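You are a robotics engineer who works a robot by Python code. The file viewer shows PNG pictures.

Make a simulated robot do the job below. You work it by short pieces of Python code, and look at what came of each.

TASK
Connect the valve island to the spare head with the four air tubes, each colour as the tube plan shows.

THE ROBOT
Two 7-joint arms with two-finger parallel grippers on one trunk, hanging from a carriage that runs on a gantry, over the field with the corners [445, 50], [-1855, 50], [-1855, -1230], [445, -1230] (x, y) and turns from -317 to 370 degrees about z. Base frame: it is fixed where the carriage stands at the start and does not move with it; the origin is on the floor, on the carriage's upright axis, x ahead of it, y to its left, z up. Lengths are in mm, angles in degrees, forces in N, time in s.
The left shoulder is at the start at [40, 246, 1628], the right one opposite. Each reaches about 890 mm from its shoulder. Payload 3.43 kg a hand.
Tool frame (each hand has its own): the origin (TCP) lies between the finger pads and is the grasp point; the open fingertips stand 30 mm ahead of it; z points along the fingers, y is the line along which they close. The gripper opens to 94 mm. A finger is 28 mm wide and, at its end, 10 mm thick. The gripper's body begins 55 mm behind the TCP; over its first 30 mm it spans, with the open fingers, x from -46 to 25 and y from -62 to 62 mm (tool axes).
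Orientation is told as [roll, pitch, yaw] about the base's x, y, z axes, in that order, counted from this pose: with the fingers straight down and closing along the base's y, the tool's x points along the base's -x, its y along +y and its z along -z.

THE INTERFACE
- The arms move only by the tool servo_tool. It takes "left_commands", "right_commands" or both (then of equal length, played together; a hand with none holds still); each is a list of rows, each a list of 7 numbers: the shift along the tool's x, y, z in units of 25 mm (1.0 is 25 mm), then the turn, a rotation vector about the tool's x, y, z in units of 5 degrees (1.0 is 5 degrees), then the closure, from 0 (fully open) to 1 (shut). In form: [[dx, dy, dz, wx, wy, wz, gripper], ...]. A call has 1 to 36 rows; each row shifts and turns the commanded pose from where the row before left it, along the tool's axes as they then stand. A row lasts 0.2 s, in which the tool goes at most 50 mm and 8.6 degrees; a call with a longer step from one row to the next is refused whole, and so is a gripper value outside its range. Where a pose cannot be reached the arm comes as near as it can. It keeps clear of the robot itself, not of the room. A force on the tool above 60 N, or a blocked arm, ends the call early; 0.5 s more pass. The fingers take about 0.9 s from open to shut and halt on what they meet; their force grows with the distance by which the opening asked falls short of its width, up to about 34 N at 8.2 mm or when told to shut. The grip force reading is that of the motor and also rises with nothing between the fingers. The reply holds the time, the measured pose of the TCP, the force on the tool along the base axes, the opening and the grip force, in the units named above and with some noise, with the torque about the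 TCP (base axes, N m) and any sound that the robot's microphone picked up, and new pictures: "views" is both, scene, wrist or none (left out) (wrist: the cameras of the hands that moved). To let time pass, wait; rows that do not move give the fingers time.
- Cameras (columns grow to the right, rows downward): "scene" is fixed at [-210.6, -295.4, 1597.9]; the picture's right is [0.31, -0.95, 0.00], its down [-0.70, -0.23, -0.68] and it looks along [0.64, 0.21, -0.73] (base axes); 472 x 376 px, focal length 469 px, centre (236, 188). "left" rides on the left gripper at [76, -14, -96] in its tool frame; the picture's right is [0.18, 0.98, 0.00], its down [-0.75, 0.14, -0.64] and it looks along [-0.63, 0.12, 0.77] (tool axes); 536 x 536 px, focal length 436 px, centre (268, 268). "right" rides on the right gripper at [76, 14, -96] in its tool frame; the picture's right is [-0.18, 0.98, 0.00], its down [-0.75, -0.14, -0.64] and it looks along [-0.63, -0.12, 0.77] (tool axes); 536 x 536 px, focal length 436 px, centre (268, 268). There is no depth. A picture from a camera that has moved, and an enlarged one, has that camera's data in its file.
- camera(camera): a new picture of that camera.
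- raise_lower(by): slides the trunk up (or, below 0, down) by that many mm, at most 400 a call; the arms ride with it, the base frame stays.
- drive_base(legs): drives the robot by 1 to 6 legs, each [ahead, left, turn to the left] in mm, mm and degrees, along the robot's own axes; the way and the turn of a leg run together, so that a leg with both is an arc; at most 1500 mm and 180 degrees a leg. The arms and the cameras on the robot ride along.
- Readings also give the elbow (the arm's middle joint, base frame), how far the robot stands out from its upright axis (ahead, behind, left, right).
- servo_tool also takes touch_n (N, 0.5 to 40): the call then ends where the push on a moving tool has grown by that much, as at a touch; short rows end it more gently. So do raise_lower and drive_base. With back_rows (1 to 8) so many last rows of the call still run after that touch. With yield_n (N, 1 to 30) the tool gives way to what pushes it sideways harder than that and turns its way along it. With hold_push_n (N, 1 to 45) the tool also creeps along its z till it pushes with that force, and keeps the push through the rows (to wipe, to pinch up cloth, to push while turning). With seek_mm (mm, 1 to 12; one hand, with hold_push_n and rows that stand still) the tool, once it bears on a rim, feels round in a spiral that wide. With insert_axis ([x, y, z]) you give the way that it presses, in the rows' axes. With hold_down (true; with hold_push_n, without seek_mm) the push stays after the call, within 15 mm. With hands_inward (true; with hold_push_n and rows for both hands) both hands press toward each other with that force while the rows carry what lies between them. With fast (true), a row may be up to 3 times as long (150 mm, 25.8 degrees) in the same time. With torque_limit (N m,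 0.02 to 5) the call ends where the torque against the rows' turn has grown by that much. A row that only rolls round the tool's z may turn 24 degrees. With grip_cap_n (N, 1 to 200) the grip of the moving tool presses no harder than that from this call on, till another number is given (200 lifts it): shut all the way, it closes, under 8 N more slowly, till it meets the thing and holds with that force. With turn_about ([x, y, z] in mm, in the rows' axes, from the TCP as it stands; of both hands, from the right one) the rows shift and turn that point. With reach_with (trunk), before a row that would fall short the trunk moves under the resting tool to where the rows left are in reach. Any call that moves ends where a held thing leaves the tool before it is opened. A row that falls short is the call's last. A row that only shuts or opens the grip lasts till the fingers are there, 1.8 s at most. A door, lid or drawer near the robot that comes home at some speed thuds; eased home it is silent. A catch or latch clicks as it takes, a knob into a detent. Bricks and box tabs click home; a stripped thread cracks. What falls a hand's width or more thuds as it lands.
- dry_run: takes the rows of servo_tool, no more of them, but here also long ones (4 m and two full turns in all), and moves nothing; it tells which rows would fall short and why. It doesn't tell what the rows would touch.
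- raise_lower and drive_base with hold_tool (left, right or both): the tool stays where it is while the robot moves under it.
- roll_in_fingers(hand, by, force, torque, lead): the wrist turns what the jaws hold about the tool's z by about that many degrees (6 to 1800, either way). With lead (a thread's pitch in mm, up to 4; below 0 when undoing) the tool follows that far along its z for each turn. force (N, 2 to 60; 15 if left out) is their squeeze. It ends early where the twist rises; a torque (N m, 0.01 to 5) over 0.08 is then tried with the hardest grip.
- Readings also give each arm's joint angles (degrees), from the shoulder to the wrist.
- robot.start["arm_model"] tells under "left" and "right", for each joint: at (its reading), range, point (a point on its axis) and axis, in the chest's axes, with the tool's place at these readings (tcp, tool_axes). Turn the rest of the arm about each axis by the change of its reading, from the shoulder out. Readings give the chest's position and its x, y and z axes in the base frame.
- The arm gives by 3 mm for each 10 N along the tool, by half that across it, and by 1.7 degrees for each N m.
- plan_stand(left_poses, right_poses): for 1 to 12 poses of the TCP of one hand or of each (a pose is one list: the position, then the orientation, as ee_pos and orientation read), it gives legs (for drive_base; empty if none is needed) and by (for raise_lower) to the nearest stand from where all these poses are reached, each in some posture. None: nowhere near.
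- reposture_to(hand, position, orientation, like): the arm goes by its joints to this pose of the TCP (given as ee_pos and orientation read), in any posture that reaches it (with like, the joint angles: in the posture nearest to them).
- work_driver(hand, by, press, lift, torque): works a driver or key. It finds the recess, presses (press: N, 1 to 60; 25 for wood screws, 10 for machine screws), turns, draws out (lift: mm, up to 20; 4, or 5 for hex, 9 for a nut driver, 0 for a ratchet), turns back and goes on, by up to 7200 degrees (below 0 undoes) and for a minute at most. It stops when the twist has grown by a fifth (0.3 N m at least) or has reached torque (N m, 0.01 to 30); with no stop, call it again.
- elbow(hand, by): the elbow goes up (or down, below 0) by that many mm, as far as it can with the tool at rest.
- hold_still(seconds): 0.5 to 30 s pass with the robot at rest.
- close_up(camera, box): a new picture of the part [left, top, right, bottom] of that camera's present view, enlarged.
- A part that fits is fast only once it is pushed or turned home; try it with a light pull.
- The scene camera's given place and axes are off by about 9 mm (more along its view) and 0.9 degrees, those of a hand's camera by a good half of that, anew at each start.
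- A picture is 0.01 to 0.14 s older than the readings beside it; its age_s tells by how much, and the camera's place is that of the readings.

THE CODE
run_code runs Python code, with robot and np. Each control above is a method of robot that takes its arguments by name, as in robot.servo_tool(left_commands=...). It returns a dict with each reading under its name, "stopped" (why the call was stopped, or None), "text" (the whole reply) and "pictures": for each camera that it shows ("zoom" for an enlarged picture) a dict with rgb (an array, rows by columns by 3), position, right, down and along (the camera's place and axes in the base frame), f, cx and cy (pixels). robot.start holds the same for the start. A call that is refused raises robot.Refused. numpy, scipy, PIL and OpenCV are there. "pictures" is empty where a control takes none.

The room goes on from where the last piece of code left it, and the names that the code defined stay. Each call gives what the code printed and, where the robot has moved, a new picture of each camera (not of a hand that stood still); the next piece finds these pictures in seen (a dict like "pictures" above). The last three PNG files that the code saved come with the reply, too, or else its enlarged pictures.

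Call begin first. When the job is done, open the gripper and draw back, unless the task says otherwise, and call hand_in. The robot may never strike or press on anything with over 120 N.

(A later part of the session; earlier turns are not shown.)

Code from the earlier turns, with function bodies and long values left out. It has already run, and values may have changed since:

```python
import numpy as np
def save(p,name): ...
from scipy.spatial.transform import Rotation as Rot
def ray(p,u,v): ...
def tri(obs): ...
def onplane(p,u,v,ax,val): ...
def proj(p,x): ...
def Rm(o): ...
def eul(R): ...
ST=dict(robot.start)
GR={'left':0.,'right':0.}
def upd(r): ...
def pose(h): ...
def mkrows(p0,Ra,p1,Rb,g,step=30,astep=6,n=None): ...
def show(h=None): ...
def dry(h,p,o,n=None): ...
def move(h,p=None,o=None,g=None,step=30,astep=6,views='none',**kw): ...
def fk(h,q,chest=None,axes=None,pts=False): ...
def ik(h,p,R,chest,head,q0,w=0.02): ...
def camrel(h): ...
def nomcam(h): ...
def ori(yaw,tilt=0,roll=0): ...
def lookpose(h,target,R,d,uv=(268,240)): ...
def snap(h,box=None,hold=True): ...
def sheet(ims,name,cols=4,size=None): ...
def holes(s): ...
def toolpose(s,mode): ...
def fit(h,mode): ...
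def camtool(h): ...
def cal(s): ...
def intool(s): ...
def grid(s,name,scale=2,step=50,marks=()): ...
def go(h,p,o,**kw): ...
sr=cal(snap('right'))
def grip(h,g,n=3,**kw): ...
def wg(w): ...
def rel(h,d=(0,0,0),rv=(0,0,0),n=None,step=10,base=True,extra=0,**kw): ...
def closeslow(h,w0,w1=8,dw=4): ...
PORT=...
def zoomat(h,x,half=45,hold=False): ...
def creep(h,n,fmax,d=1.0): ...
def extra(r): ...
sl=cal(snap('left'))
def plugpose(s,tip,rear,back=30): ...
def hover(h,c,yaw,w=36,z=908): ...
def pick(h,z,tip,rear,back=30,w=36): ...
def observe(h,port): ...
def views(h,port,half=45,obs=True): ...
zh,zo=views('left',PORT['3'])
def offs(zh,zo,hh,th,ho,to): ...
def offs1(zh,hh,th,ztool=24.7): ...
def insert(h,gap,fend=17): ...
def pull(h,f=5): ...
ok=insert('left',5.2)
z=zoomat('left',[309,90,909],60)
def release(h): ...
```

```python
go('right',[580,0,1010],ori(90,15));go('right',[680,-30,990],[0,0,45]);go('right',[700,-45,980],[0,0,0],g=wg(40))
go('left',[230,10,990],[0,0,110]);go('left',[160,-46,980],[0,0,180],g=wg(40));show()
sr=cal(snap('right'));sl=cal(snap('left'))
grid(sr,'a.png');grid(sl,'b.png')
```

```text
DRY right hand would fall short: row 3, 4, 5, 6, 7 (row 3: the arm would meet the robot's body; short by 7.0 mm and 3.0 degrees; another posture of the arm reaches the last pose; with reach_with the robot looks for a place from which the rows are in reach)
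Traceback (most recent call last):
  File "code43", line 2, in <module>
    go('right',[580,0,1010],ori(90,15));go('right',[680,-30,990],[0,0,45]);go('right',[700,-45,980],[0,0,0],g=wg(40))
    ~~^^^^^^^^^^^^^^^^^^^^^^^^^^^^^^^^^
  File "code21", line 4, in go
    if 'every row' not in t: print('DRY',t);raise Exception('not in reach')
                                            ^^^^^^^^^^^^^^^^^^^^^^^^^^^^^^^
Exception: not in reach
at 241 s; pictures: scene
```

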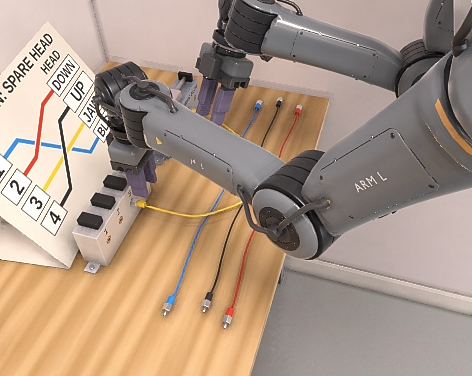

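```python
show('right')
for p,o in (([560,-20,1040],ori(150,10)),([560,-20,1040],ori(150,0)),([600,-20,1040],ori(130,0)),([520,-20,1050],ori(120,25)),([560,0,1020],ori(130,10)),([600,-20,1059],ori(150,25))):
    print(p,eul(o),dry('right',p,o))
```

```text
right [461.8, -23.1, 1057.9] [0.5, -25.1, 149.8] F [0.5, -0.3, -0.7] w 29.7 0.1 J [0.0, -11.1, -6.0, 107.4, 67.1, -100.3, -120.3] el [485.1, -379.2, 1175.4]
[560, -20, 1040] [  0. -10. 150.] every row is in reach
[560, -20, 1040] [  0.   0. 150.] every row is in reach
[600, -20, 1040] [  0.   0. 130.] every row is in reach
[520, -20, 1050] [  0. -25. 120.] right hand would fall short: row 2, 3, 4 (row 2: the arm would meet the robot's body; short by 15.0 mm and 8.0 degrees; another posture of the arm reaches the last pose; with reach_with the robot looks for a place from which the rows are in reach)
[560, 0, 1020] [  0. -10. 130.] every row is in reach
[600, -20, 1059] [  0. -25. 150.] every row is in reach
at 241 s; pictures: scene
```

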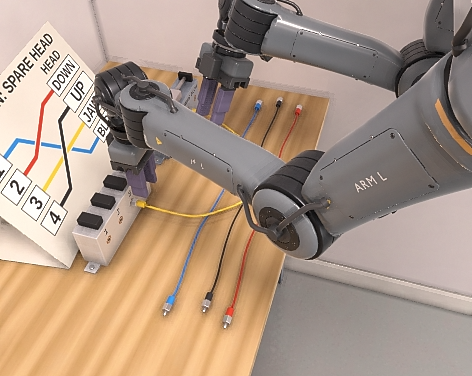

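```python
go('right',[600,0,1010],[0,0,135]);show('right')
go('right',[640,0,990],[0,0,90]);show('right')
go('right',[680,-30,990],[0,0,45]);go('right',[700,-45,980],[0,0,0],g=wg(40))
go('left',[230,10,990],[0,0,110]);go('left',[160,-46,980],[0,0,180],g=wg(40));show()
sr=cal(snap('right'));sl=cal(snap('left'))
grid(sr,'a.png');grid(sl,'b.png')
```

```text
right [599.5, -0.9, 1012.1] [-0.3, 0.2, 134.9] F [-0.3, 1.1, 0.9] w 29.7 0.0 J [8.7, 11.8, -15.6, 90.9, 64.7, -104.7, -94.4] el [612.6, -328.5, 1179.9]
right [640.1, 0.5, 988.3] [0.3, -0.3, 89.8] F [0.3, 0.5, -0.3] w 29.7 0.0 J [10.4, 7.5, -5.8, 83.6, 71.3, -99.2, -66.0] el [594.7, -317.0, 1183.9]
left [159.9, -44.5, 979.4] [0.3, 0.5, -179.9] F [-1.0, 0.1, 0.1] w 39.5 0.0 J [-0.1, 3.0, -23.8, 96.5, 30.2, -96.3, 83.5] el [54.8, -383.5, 1166.0]
right [699.6, -45.2, 980.9] [0.1, 0.1, -0.1] F [-0.6, 0.6, 0.8] w 39.6 0.1 J [4.5, 8.5, 3.6, 87.9, 70.3, -98.8, 16.1] el [606.7, -351.6, 1176.2]
at 253 s; pictures: scene, right, left, a.png, b.png
```

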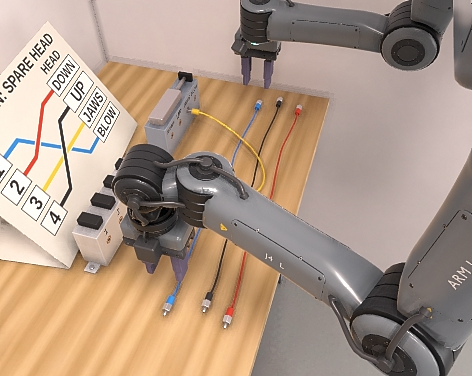

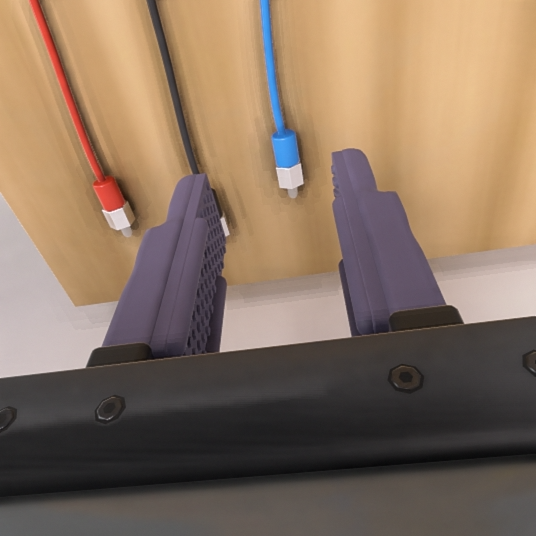

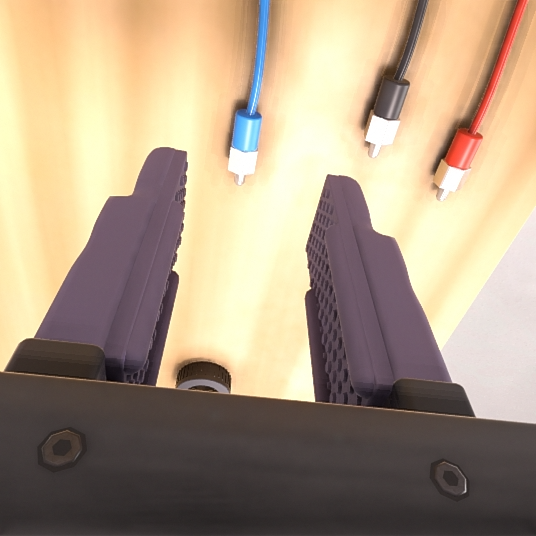

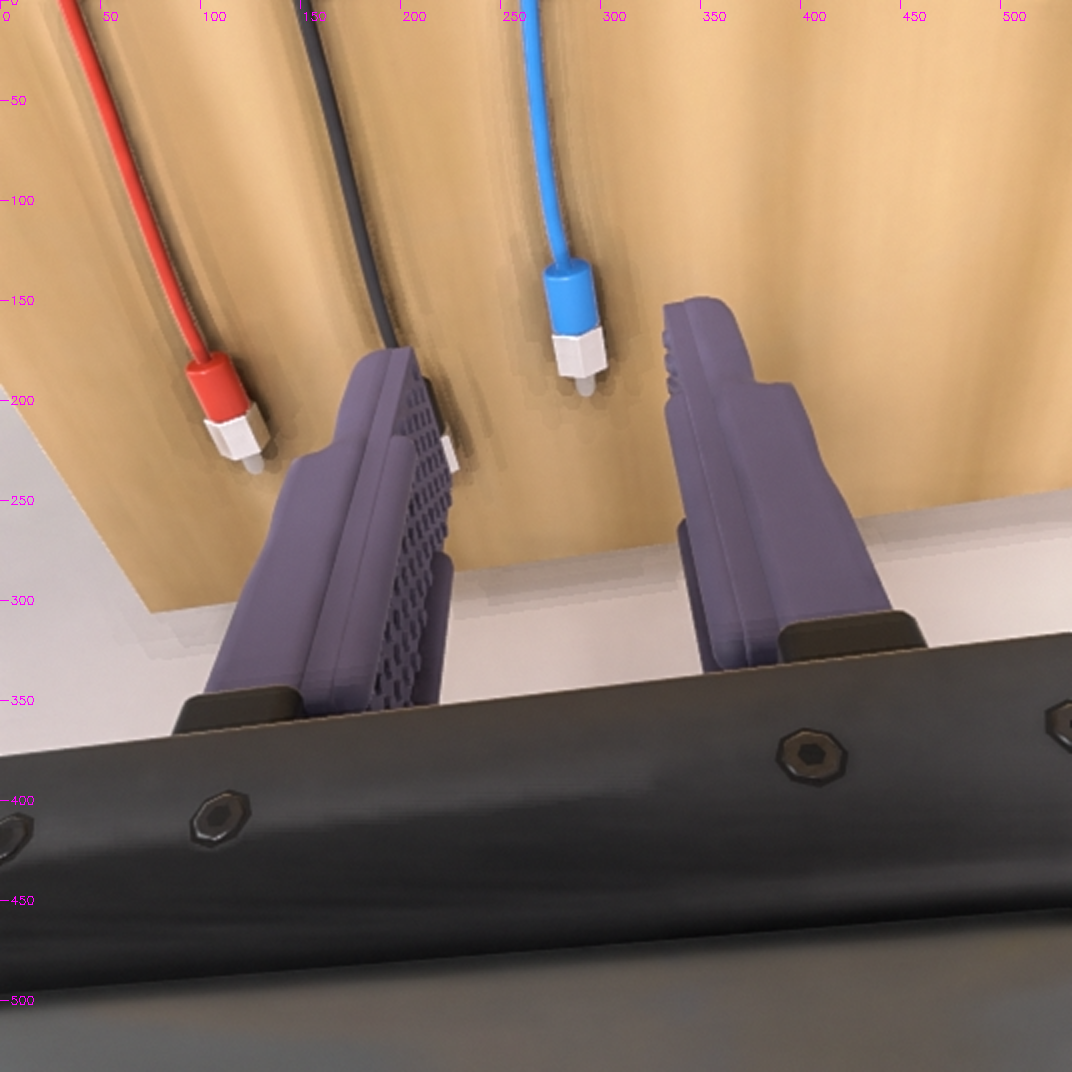

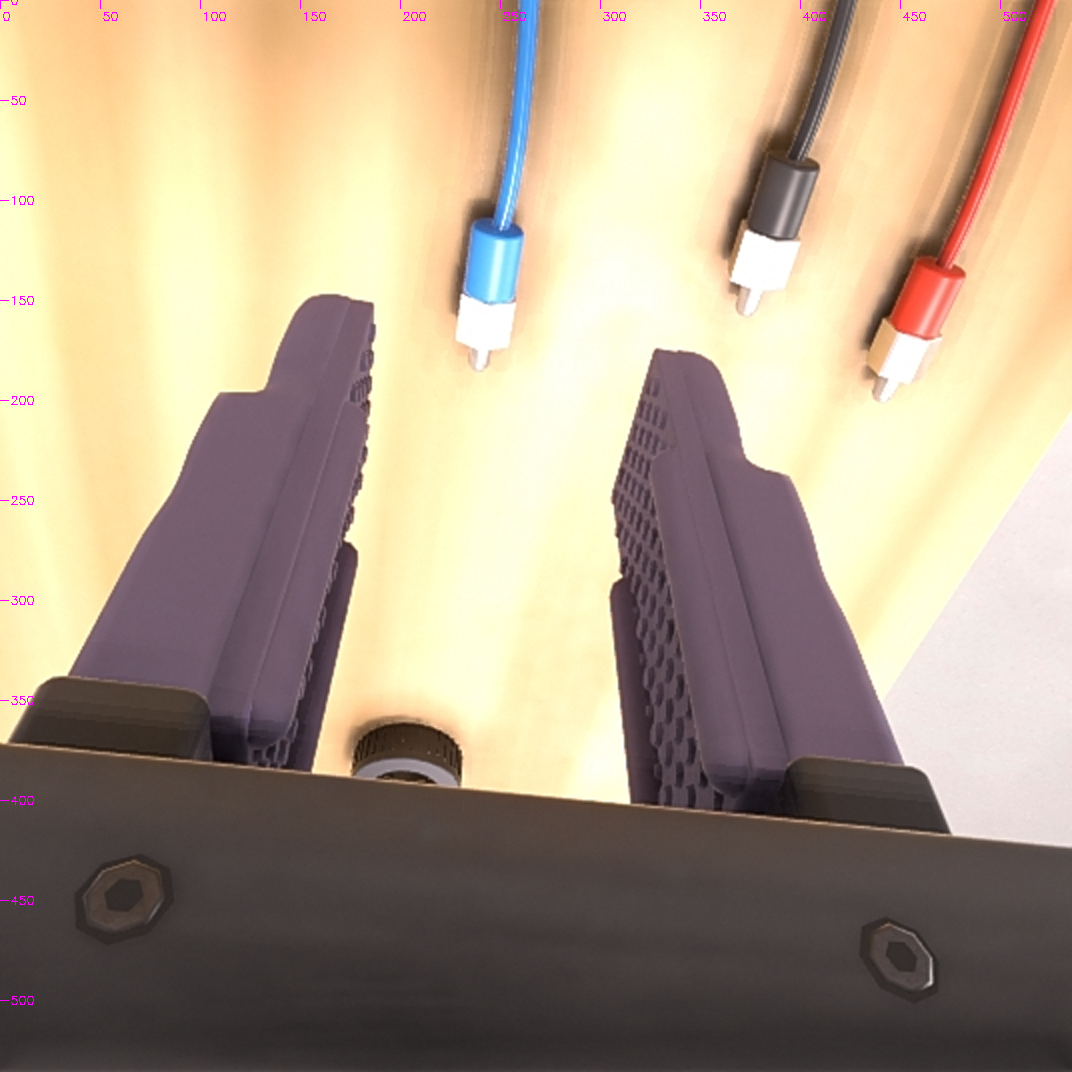

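```python
p,R,P=fk('right',ST['right_joint angles'],pts=True);print(np.array(P))
cr,yr=plugpose(sr,(293,197),(282,134));cl,yl=plugpose(sl,(239,185),(249,115))
zR=hover('right',cr,yr);grid(zR,'b.png');zL=hover('left',cl,yl);show()
```

```text
[[ 478.25 -408.13 1506.3 ]
 [ 551.25 -407.67 1506.3 ]
 [ 566.16 -399.68 1406.11]
 [ 602.87 -349.93 1174.99]
 [ 624.77  -66.53 1158.55]
 [ 699.04  -45.27 1170.38]
 [ 698.94  -45.28 1115.38]]
tip [749.13 -41.6  865.5 ] rear [711.89 -41.74 865.5 ] len 37.23668293054635 yaw 0.22123057586146075
tip [119.61 -43.58 865.5 ] rear [156.75 -43.28 865.5 ] len 37.14550897988773 yaw -179.52840560217157
[718.75 -43.   907.84] [-0.12  0.26  0.16]
[152.1  -43.35 908.49] [  -0.19    0.   -179.35]
left [152.7, -44.0, 908.8] [-0.2, 0.1, -179.3] F [-0.8, 0.2, -0.1] w 35.6 0.1 J [-1.0, -2.9, -16.4, 84.1, 27.4, -83.1, 79.4] el [87.1, -381.9, 1168.5]
right [718.8, -43.0, 907.6] [0.0, 0.3, 0.1] F [-0.4, 0.0, -0.3] w 35.7 0.0 J [12.2, -5.4, 27.9, 74.1, 54.7, -77.6, 9.5] el [532.7, -309.2, 1180.2]
at 261 s; pictures: scene, right, left, b.png, a.png
```

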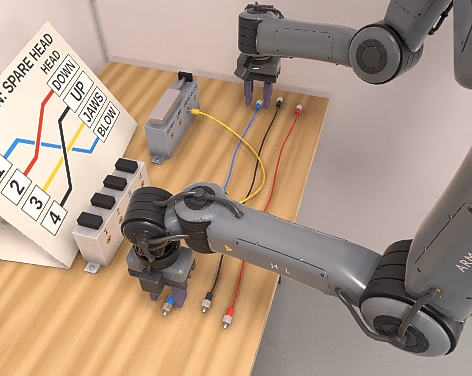

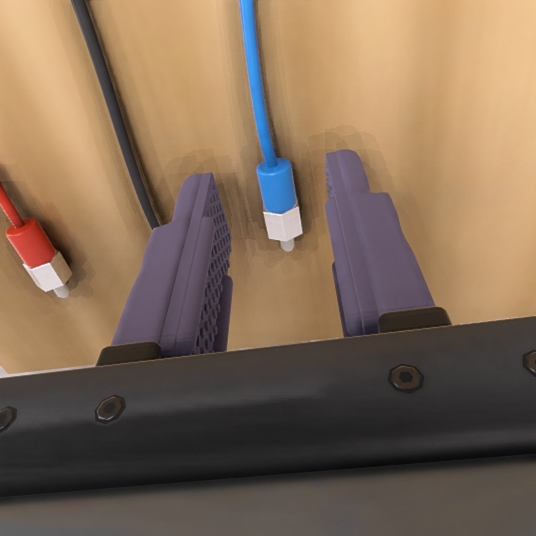

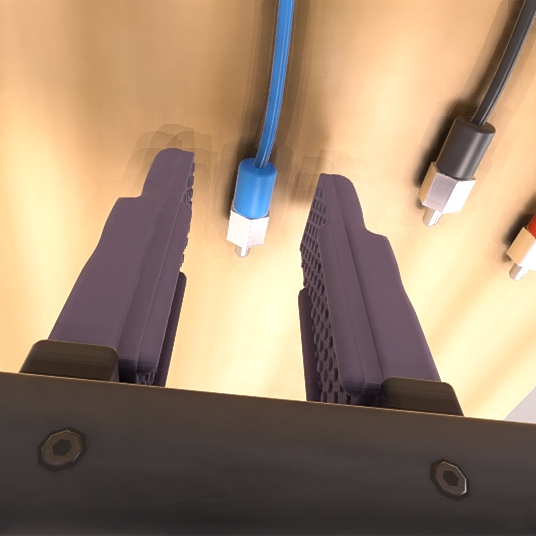

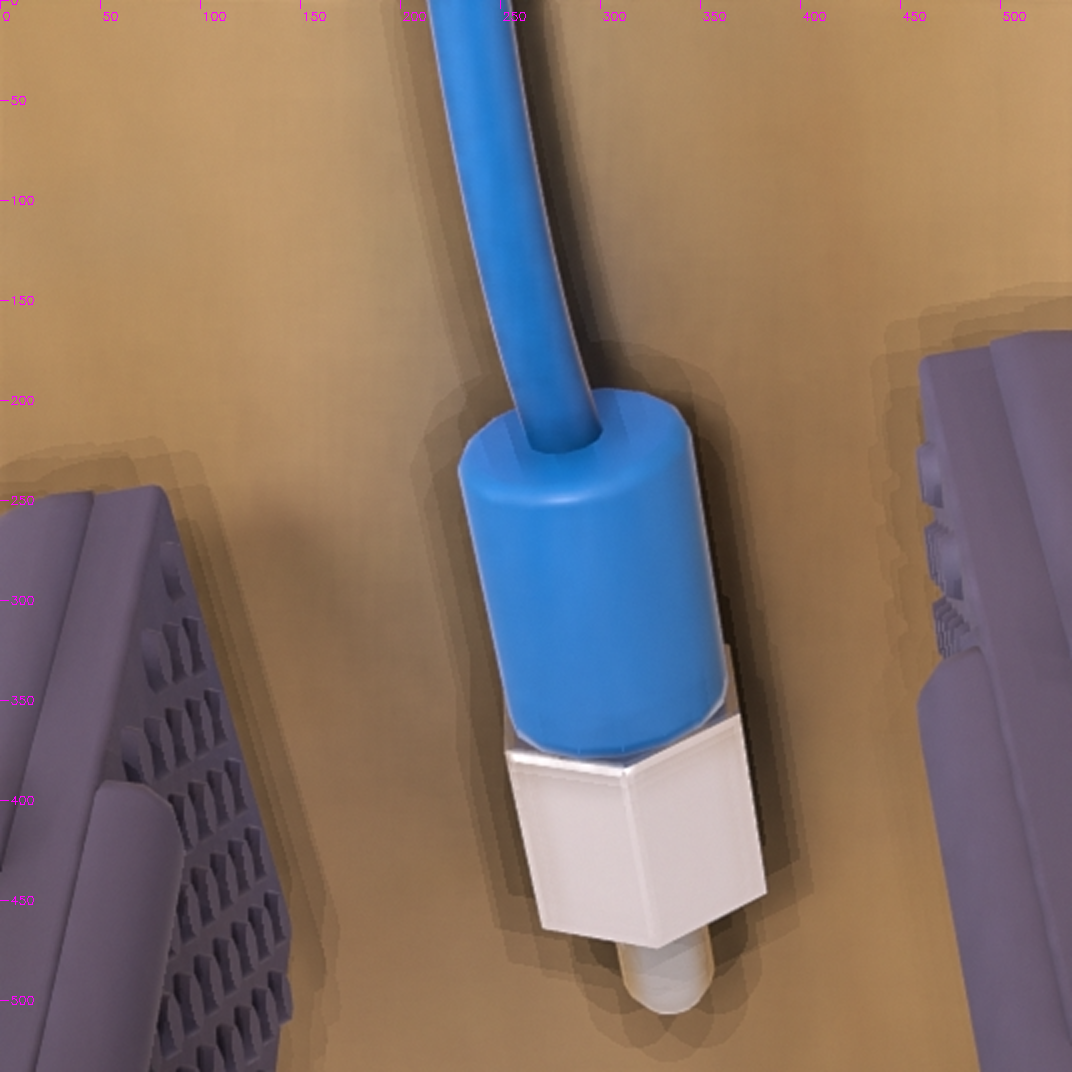

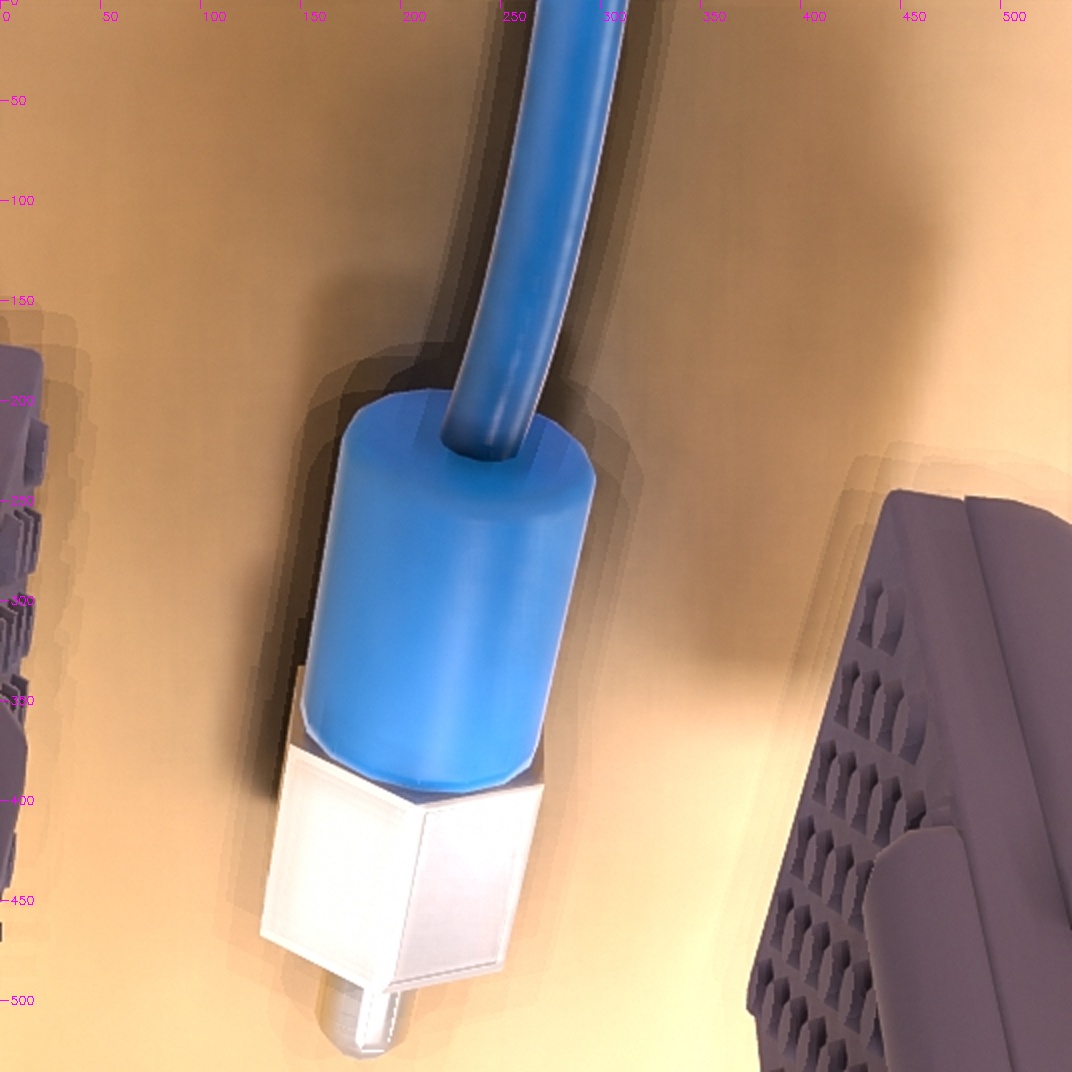

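```python
zR=pick('right',zR,(335,503),(282,216));a=grid(zR,None)
zL=pick('left',zL,(182,525),(242,219));b=grid(zL,None)
sheet([a,b],'a.png',cols=2,size=804)
```

```text
tip [750.13 -42.75 865.5 ] rear [711.94 -42.65 865.5 ] len 38.18932144554335 yaw -0.15492299645943922
corr [1.38 0.33] -0.31772090200308867
STOP: stopped in row 8 (right hand): the force on the tool changed by as much as was asked; the commanded pose now l
right [719.9, -43.1, 891.1] [0.0, 0.3, 0.1] F [0.1, -1.0, -0.3] w 35.7 0.1 J [13.7, -6.6, 31.9, 70.9, 50.6, -73.7, 10.5] el [527.6, -302.4, 1184.8]
STOPPED stopped in row 8 (right hand): the force on the tool changed by as much as was asked; the commanded pose now lies on the row's line, as far along as the tool got
right [720.1, -42.6, 890.7] [0.0, 0.3, 0.1] F [-0.1, -0.4, 0.3] w 13.1 34.6 J [13.7, -6.5, 31.7, 71.0, 50.8, -73.9, 10.5] el [531.0, -301.0, 1183.3]
[719.91 -42.61 891.31] [-0.12  0.28  0.16]
tip [120.35 -44.75 865.5 ] rear [159.04 -44.78 865.5 ] len 38.68277581410486 yaw 179.9618327366564
corr [-1.74 -1.42] -0.6888360168272811
STOP: stopped in row 10 (left hand): the force on the tool changed by as much as was asked; the commanded pose now l
left [148.1, -43.5, 891.1] [-0.2, 0.1, -179.3] F [-0.3, -0.4, 0.5] w 35.6 0.0 J [-0.8, -4.3, -14.3, 80.7, 26.2, -79.8, 78.7] el [90.2, -386.9, 1170.8]
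STOPPED stopped in row 10 (left hand): the force on the tool changed by as much as was asked; the commanded pose now lies on the row's line, as far along as the tool got
left [149.2, -44.9, 891.4] [-0.2, 0.1, -179.3] F [0.3, -0.8, -0.5] w 13.3 33.8 J [-0.9, -4.3, -14.4, 80.9, 26.3, -79.9, 78.7] el [93.0, -386.5, 1170.7]
[149.89 -44.92 890.8 ] [  -0.23    0.03 -179.31]
at 275 s; pictures: scene, right, left, a.png
```

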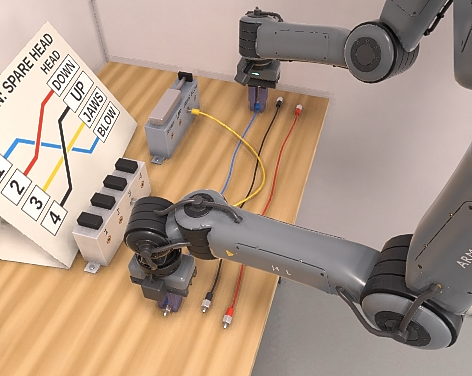

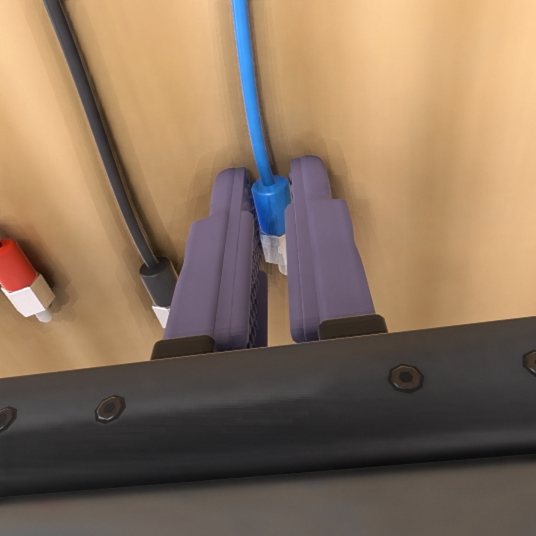

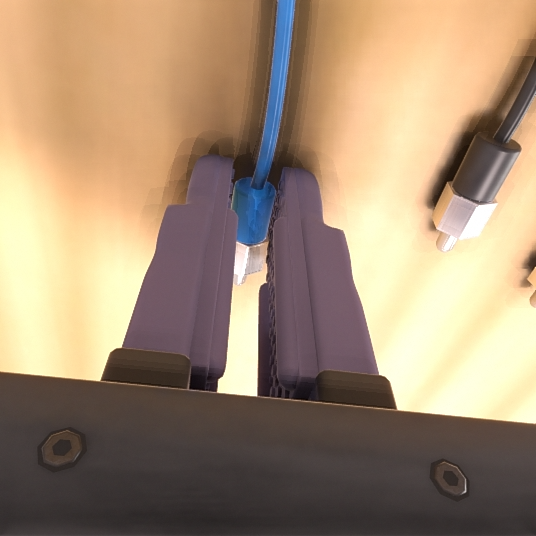

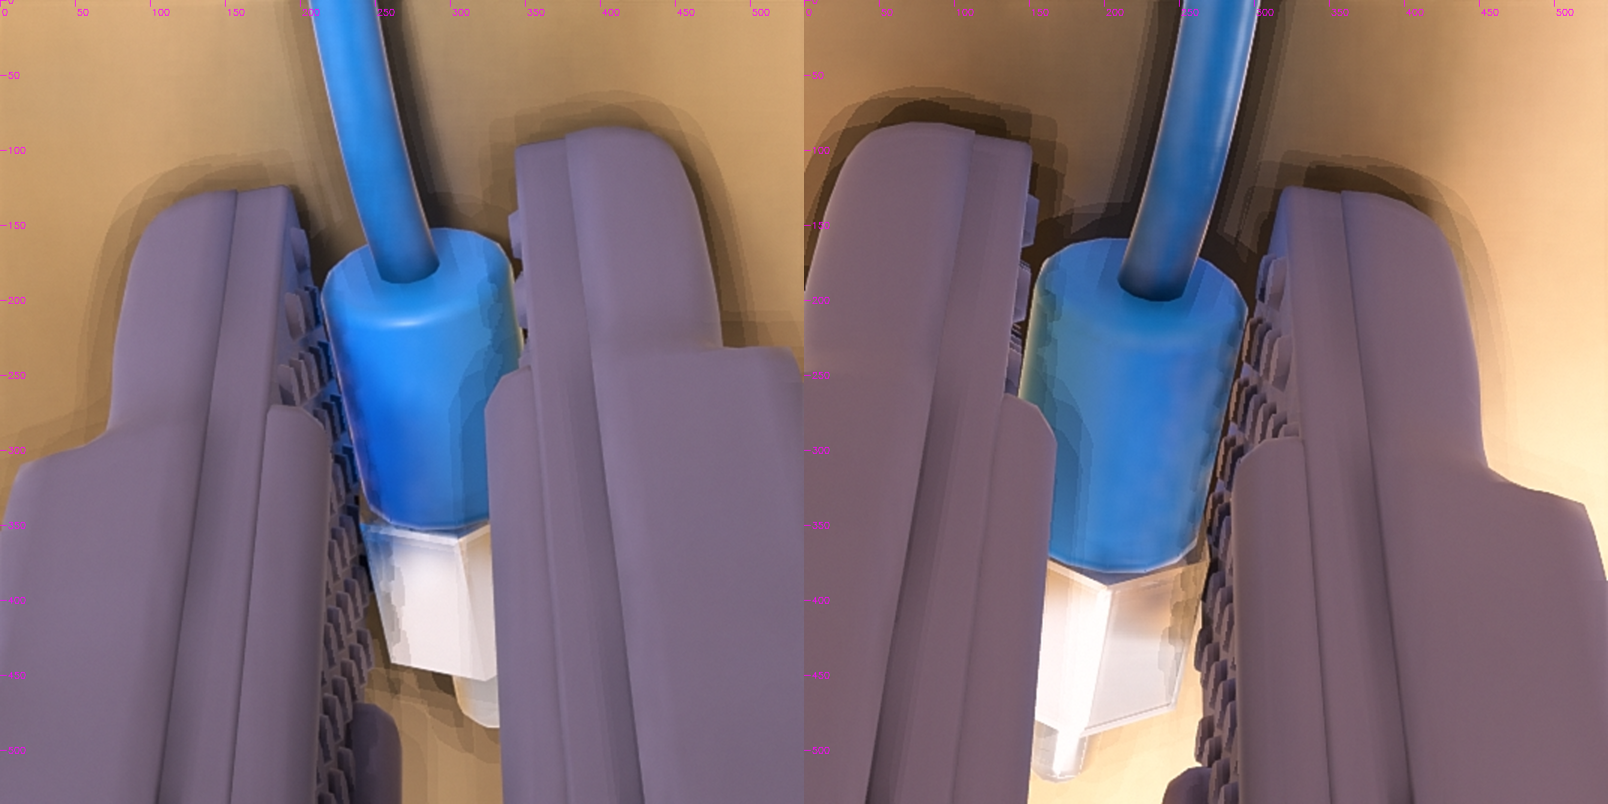

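```python
def go2(pl,ol,pr,or_,step=12,astep=5,**kw):
    T={'left':(pl,Rm(ol)),'right':(pr,Rm(or_))}
    n=max(len(mkrows(*pose(h),T[h][0],T[h][1],GR[h],step,astep)) for h in T)
    rows={h+'_commands':mkrows(*pose(h),T[h][0],T[h][1],GR[h],n=n) for h in T}
    t=robot.dry_run(**rows)['text']
    if 'every row' not in t: print('DRY',t);raise Exception('not in reach')
    r=upd(robot.servo_tool(**rows,views='none',**kw))
    print(ST['left_ee_pos'],ST['left_wrist_force'],ST['right_ee_pos'],ST['right_wrist_force'],r['stopped'],ST['right_elbow'])
go2([162,-45,935],[0,0,180],[708,-43,935],[0,0,0],step=8)
go2([213,-15,940],[0,0,90],[656,-15,940],[0,0,90])
go2([212.7,40,936],[0,0,90],[656,40,936],[0,0,90]);show()
```

```text
[160.9, -46.1, 933.5] [-0.3, -0.3, -0.4] [709.5, -42.4, 935.5] [0.5, -0.3, 0.3] None [549.4, -323.4, 1177.8]
[213.4, -13.4, 941.3] [0.0, -0.4, 0.5] [654.3, -14.8, 938.5] [0.4, 1.1, 0.5] None [561.7, -356.1, 1170.2]
[214.1, 40.2, 935.7] [-0.4, 0.4, -0.7] [656.8, 41.4, 935.5] [1.0, 0.4, -0.2] None [564.7, -302.7, 1183.5]
left [214.1, 40.2, 935.7] [-0.2, 0.1, 89.5] F [-0.4, 0.4, -0.7] w 13.3 33.6 J [14.9, -4.2, -17.5, 69.6, -10.3, -85.1, 27.4] el [94.0, -293.4, 1188.3]
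right [656.8, 41.4, 935.5] [-0.3, -0.3, 90.1] F [1.0, 0.4, -0.2] w 13.1 33.4 J [12.7, 1.0, 11.1, 73.4, 21.3, -85.5, -32.1] el [564.7, -302.7, 1183.5]
at 282 s; pictures: scene, right, left
```

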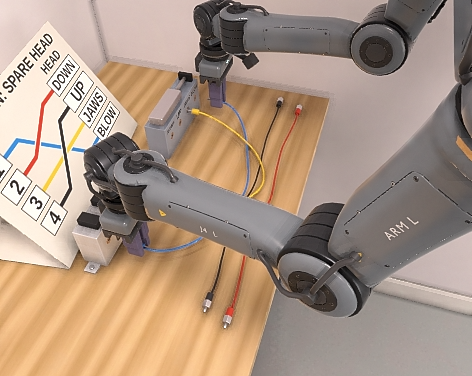

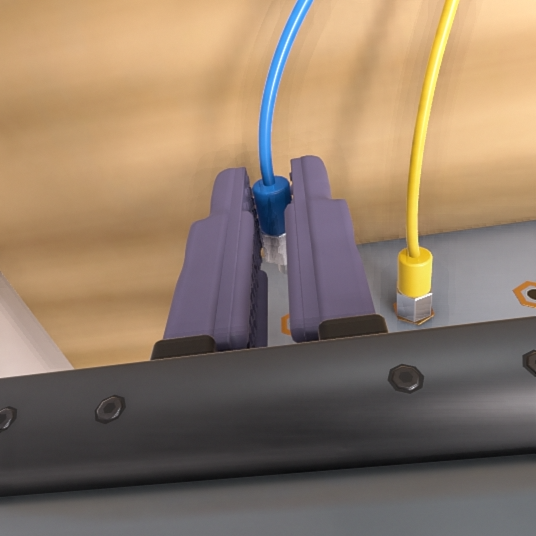

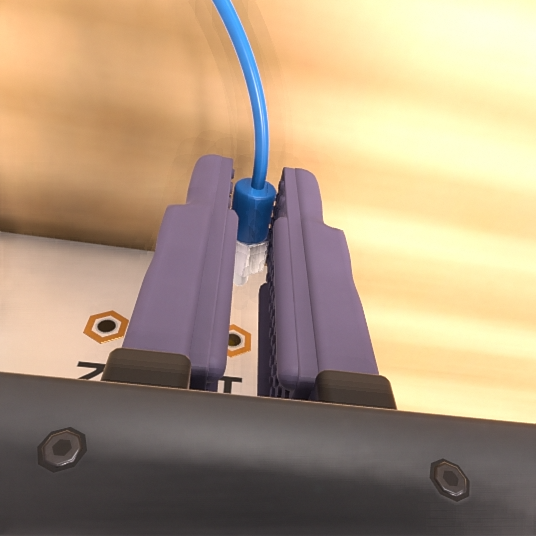

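```python
def approach(h,port,y=66,z=933.7,dx=0):
    s=cal(snap(h));e=eul(s['tR'])
    rv=np.degrees(Rot.from_matrix(Rm([0,0,90])@s['tR'].T).as_rotvec())
    rel(h,[port[0]+dx-s['tp'][0],57-s['tp'][1],z-s['tp'][2]],rv=rv,step=5,touch_n=3)
    s=cal(snap(h))
    rel(h,[(port[0]+dx-s['tp'][0])*0.7,y-s['tp'][1],(z-s['tp'][2])*0.7],step=3,touch_n=3)
approach('left',PORT['1'],dx=-0.5)
zh,zo=views('left',PORT['1'],obs=False)
```

```text
[212.63  66.36 933.69] [-0.08 -0.32 90.06] [-0.3, 0.4, -1.2]
holes []
at 286 s; pictures: scene, left, a.png
```

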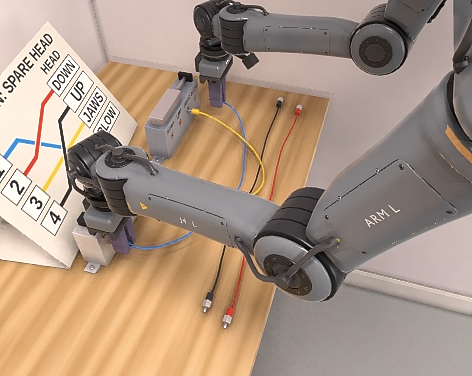

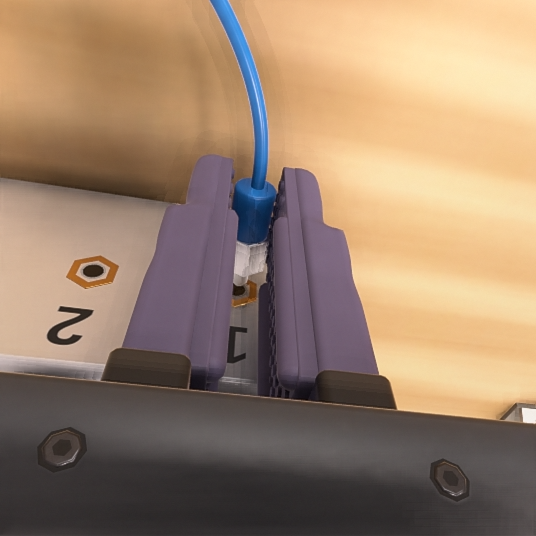

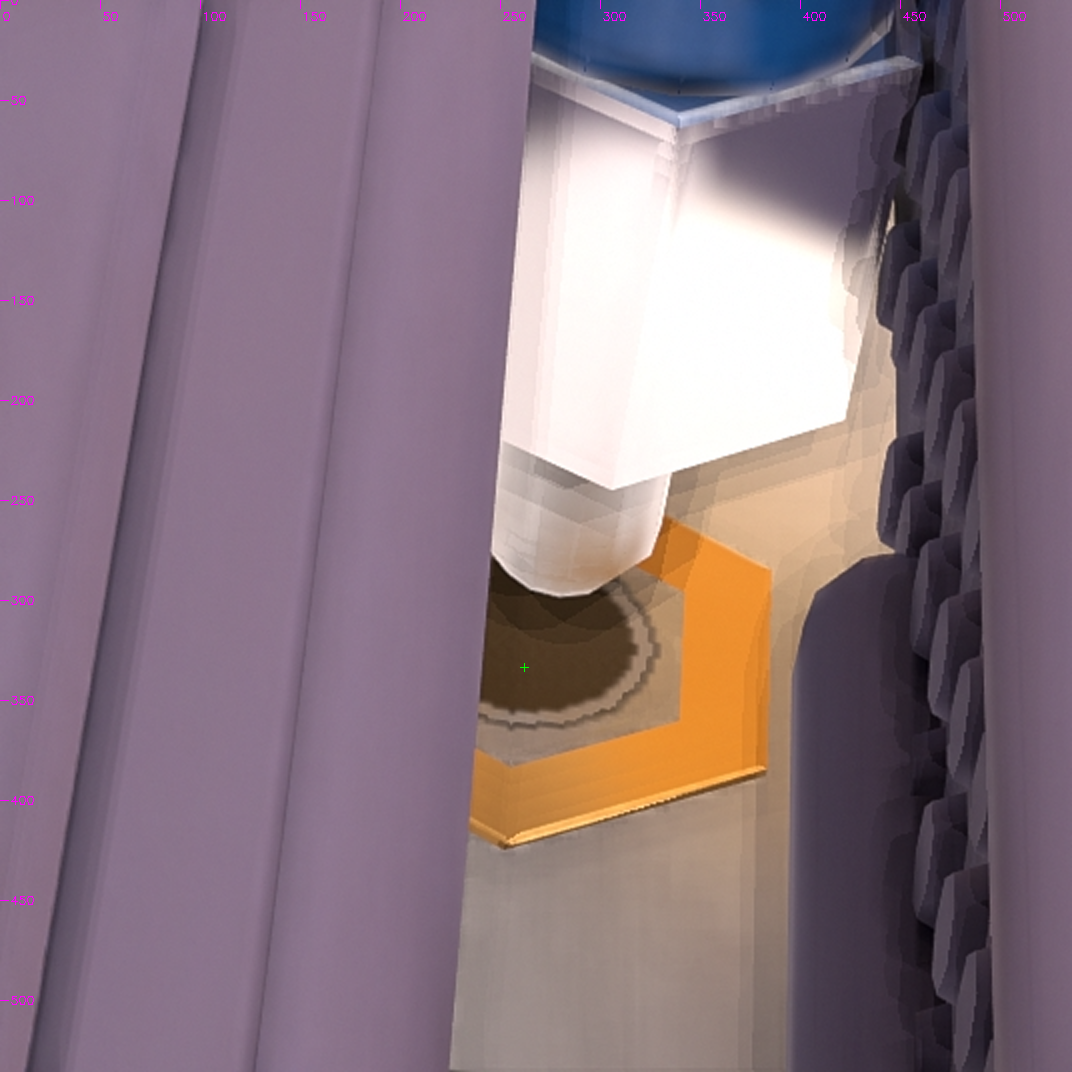

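```python
def offs1(zh,hh,th,ztool=24.7,fy=99.6):
    Tt=onplane(intool(zh),*th,2,ztool);Tp=zh['tp']+zh['tR']@Tt
    P=onplane(zh,*hh,1,fy);print('own: tiptool',Tt,'tip',Tp,'port',P,'port-tip',P-Tp);return P-Tp
d=offs1(zh,(262,317),(284,283),ztool=25.2)
dz=np.clip((d[2]+0.4)/2,-0.8,0.8)
rel('left',[d[0],0,dz],extra=1)
ok=insert('left',d[1])
if ok: print(pull('left'))
z=zoomat('left',[212.7,90,909],60);grid(z,'a.png')
```

```text
own: tiptool [-29.59   0.67  25.2 ] tip [211.97  96.09 908.65] port [212.83  99.6  908.02] port-tip [ 0.87  3.51 -0.64]
0 in -0.1 [213.1, 70.6, 933.8] [ 0.  -0.1 -1. ] []
1 in -0.2 [212.0, 70.5, 933.8] [ 0.2 -0.9 -1.2] []
2 in 2.1 [212.9, 72.8, 933.9] [-0.1 -1.5 -1.7] []
3 in 2.8 [212.7, 73.5, 934.4] [ 0.2 -3.1 -1.1] []
4 in 2.4 [213.2, 73.1, 933.2] [-1.5 -4.2 -0.6] []
5 in 4.9 [212.1, 75.6, 934.1] [-0.5 -5.1  1.5] []
6 in 5.2 [212.1, 75.9, 934.2] [-0.1 -5.8  0.1] []
7 in 5.8 [212.2, 76.5, 933.4] [-1.6 -8.5  0.8] []
8 in 5.2 [213.2, 75.9, 933.1] [ -0.3 -10.7   3.3] []
9 in 5.6 [213.2, 76.3, 933.2] [  0.8 -11.4   2.6] []
10 in 9.0 [213.1, 79.7, 933.9] [-0.4 -8.7  0.8] ['heard: snap']
11 in 10.9 [212.1, 81.6, 932.9] [ 0.2 -9.4  0.5] []
12 in 11.2 [212.2, 81.9, 933.0] [ -0.5 -13.4   2.9] []
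13 in 11.2 [212.2, 81.9, 933.0] [ -0.8 -13.6   2.1] []
14 in 11.3 [212.2, 82.0, 933.0] [  0.6 -15.4   2.9] []
15 in 11.4 [212.2, 82.1, 933.1] [ -1.1 -17.    2.1] []
16 in 11.4 [212.2, 82.1, 933.1] [ -0.5 -18.2   2.1] []
pull [212.1, 81.7, 933.0] [0.7, -2.1, -5.1] []
pull [212.1, 81.7, 933.0] [0.6, -0.2, -6.3] []
pull [212.1, 81.6, 932.9] [-0.3, 1.3, -4.4] []
pull [212.1, 81.5, 932.9] [1.7, 3.7, -5.0] []
pull [212.1, 81.4, 932.8] [-0.9, 6.4, -4.7] []
moved back 0.6999999999999886
True
at 309 s; pictures: scene, left, a.png
```

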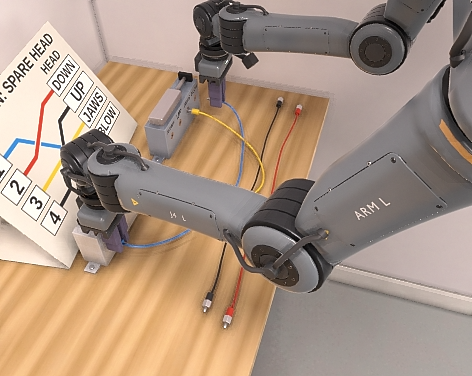

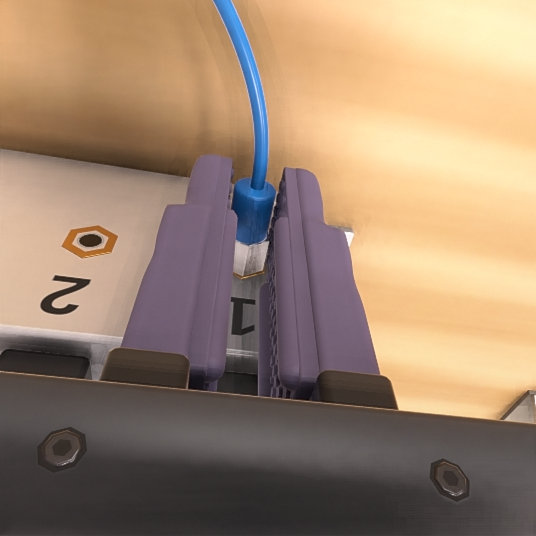

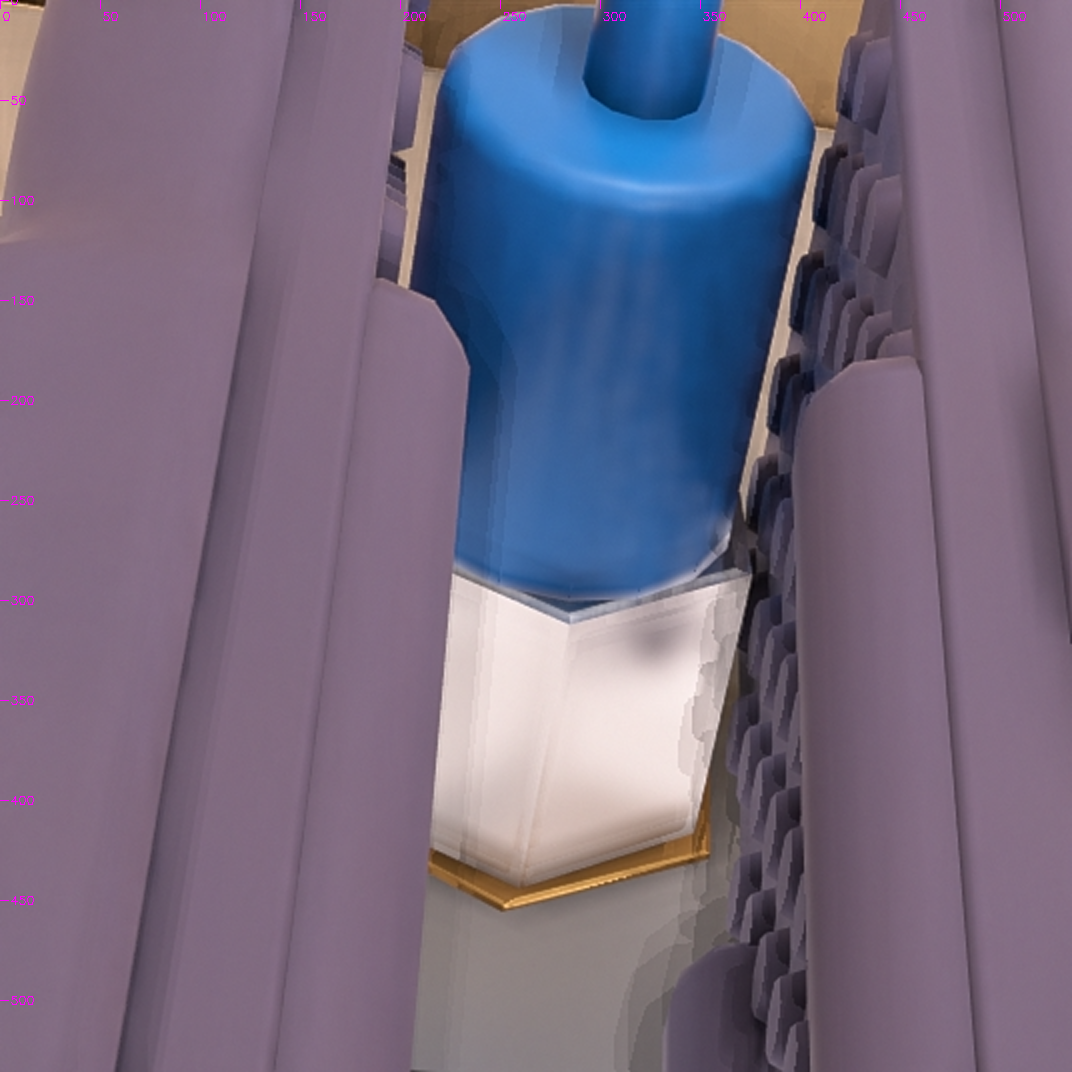

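```python
release('left')
approach('right',PORT['BLOW'],z=934.0,dx=0.2)
zh,zo=views('right',PORT['BLOW'],obs=False)
```

```text
F before opening [0.5, 0.0, 0.7]
27.9 [0.0, 0.1, -0.2]
[656.82  66.32 933.  ] [ 0.12  0.34 90.11] [0.3, -0.5, 0.2]
holes []
at 322 s; pictures: scene, right, left, a.png
```

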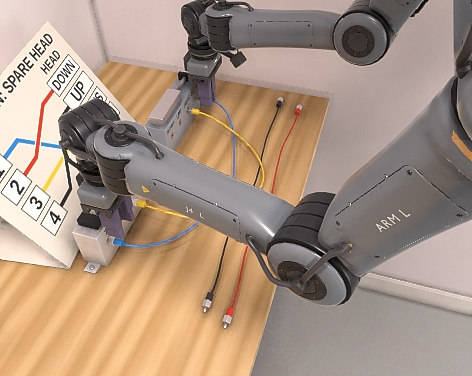

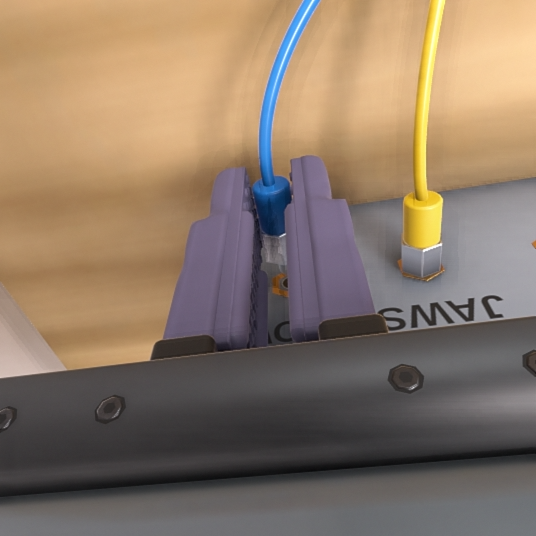

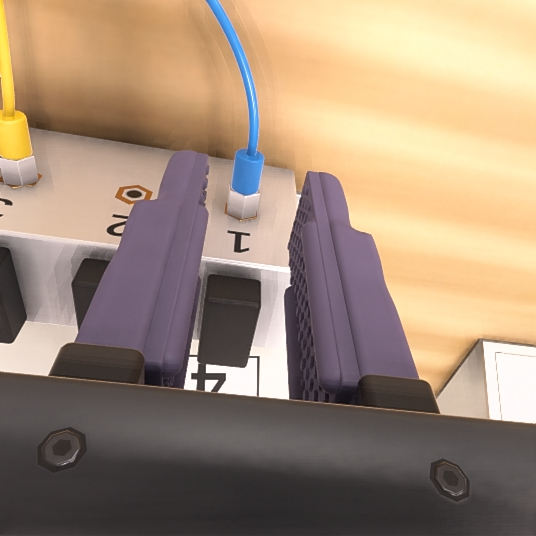

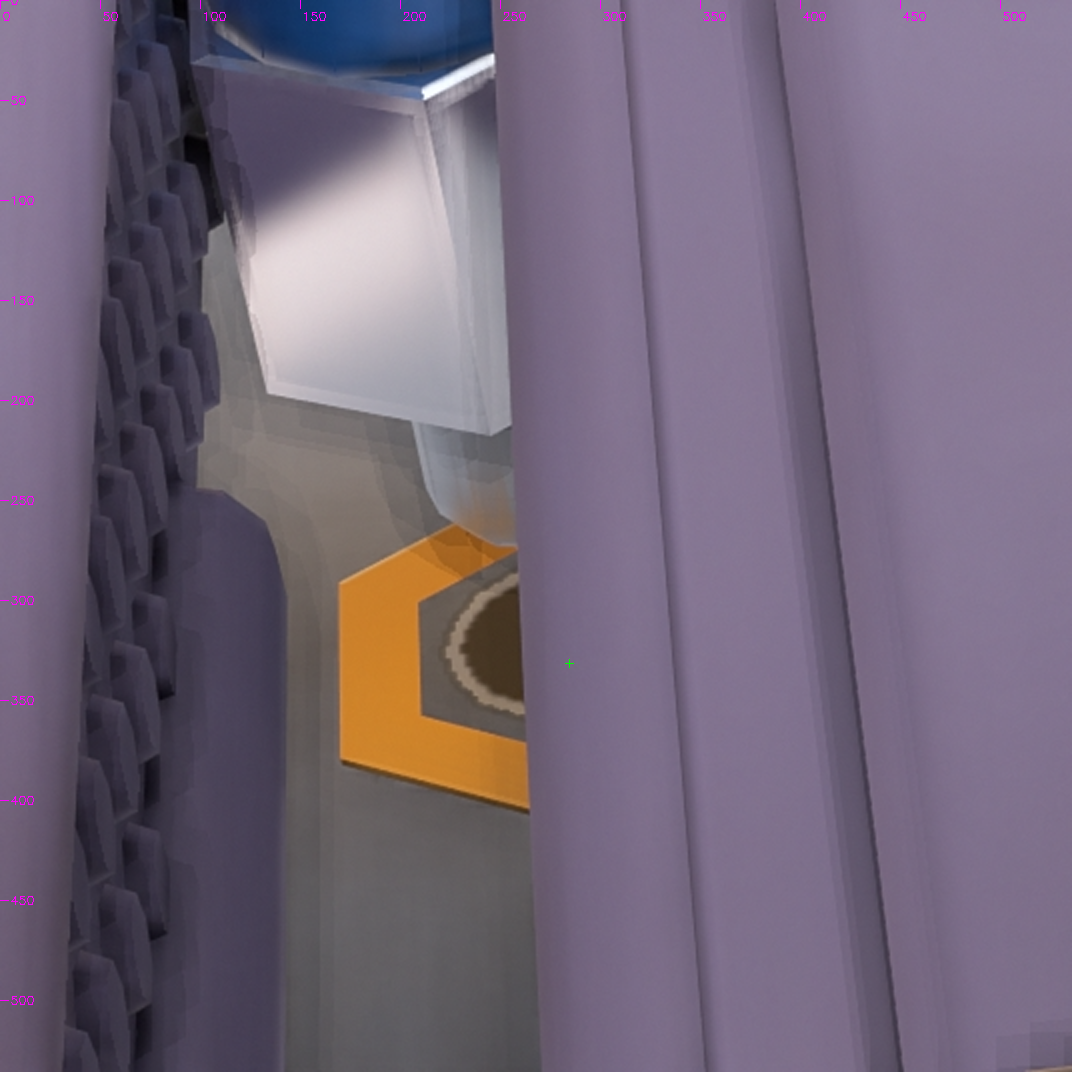

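```python
def offs2(zh,edge,th,ztool=25.5,fy=100.2):
    Tt=onplane(intool(zh),*th,2,ztool);Tp=zh['tp']+zh['tR']@Tt
    P=onplane(zh,*edge,1,fy)-[6.93,0,0];print('own: tiptool',Tt,'tip',Tp,'port',P,'port-tip',P-Tp);return P-Tp
d=offs2(zh,(170,336),(253,258))
dz=np.clip((d[2]+(934-zh['tp'][2]))/2,-1,1);print(dz)
rel('right',[d[0],0,dz],extra=1)
ok=insert('right',d[1])
if ok: print(pull('right'))
z=zoomat('right',[656,90,909],60);grid(z,'a.png')
```

```text
own: tiptool [-29.07  -0.5   25.5 ] tip [657.21  95.24 907.33] port [656.42 100.2  907.95] port-tip [-0.79  4.96  0.62]
0.8095105241245619
0 in 1.3 [655.2, 72.0, 933.8] [-0.7 -0.4 -0.7] []
1 in 1.8 [655.0, 72.5, 933.5] [0.2 0.  0.2] []
2 in 2.0 [657.2, 72.7, 933.4] [ 0.6 -2.2  0.4] []
3 in 2.8 [655.9, 73.5, 933.7] [ 0.8 -3.   0.5] []
4 in 4.4 [657.2, 75.1, 934.0] [ 0.1 -4.3  2.2] []
5 in 4.8 [656.2, 75.5, 932.5] [ 0.5 -4.9 -0.1] []
6 in 4.4 [655.7, 75.1, 933.4] [ 0.6 -6.6  2.8] []
7 in 4.8 [655.8, 75.5, 933.3] [ 0.1 -7.1  2.5] []
8 in 7.2 [656.3, 77.9, 933.0] [ 1.5 -7.2  0.3] []
9 in 8.6 [656.6, 79.3, 933.5] [ 0.5 -6.5 -1.7] []
10 in 9.0 [656.6, 79.7, 933.5] [ 1.3 -8.8 -0.6] []
11 in 8.9 [656.5, 79.6, 933.4] [  0.4 -10.6   1.6] []
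12 in 11.7 [657.6, 82.4, 934.3] [ 0.1 -8.8 -0.4] []
13 in 12.3 [656.7, 83.0, 933.5] [-0.3 -8.6  1.2] ['heard: snap']
14 in 12.5 [656.7, 83.2, 933.5] [ -0.1 -10.5   1.5] []
15 in 12.6 [656.7, 83.3, 933.5] [  0.7 -13.4   3.5] []
16 in 12.7 [656.7, 83.4, 933.6] [ -0.7 -16.6   4.2] []
17 in 12.8 [656.7, 83.5, 933.6] [  0.5 -19.2   4.3] []
pull [656.7, 83.0, 933.4] [-0.8, -1.7, -5.0] []
pull [656.7, 82.9, 933.4] [0.9, 2.8, -7.2] []
pull [656.7, 82.9, 933.3] [0.5, 3.3, -5.6] []
pull [656.6, 82.7, 933.2] [-0.5, 7.8, -5.6] []
moved back 0.7999999999999972
True
at 345 s; pictures: scene, right, a.png
```

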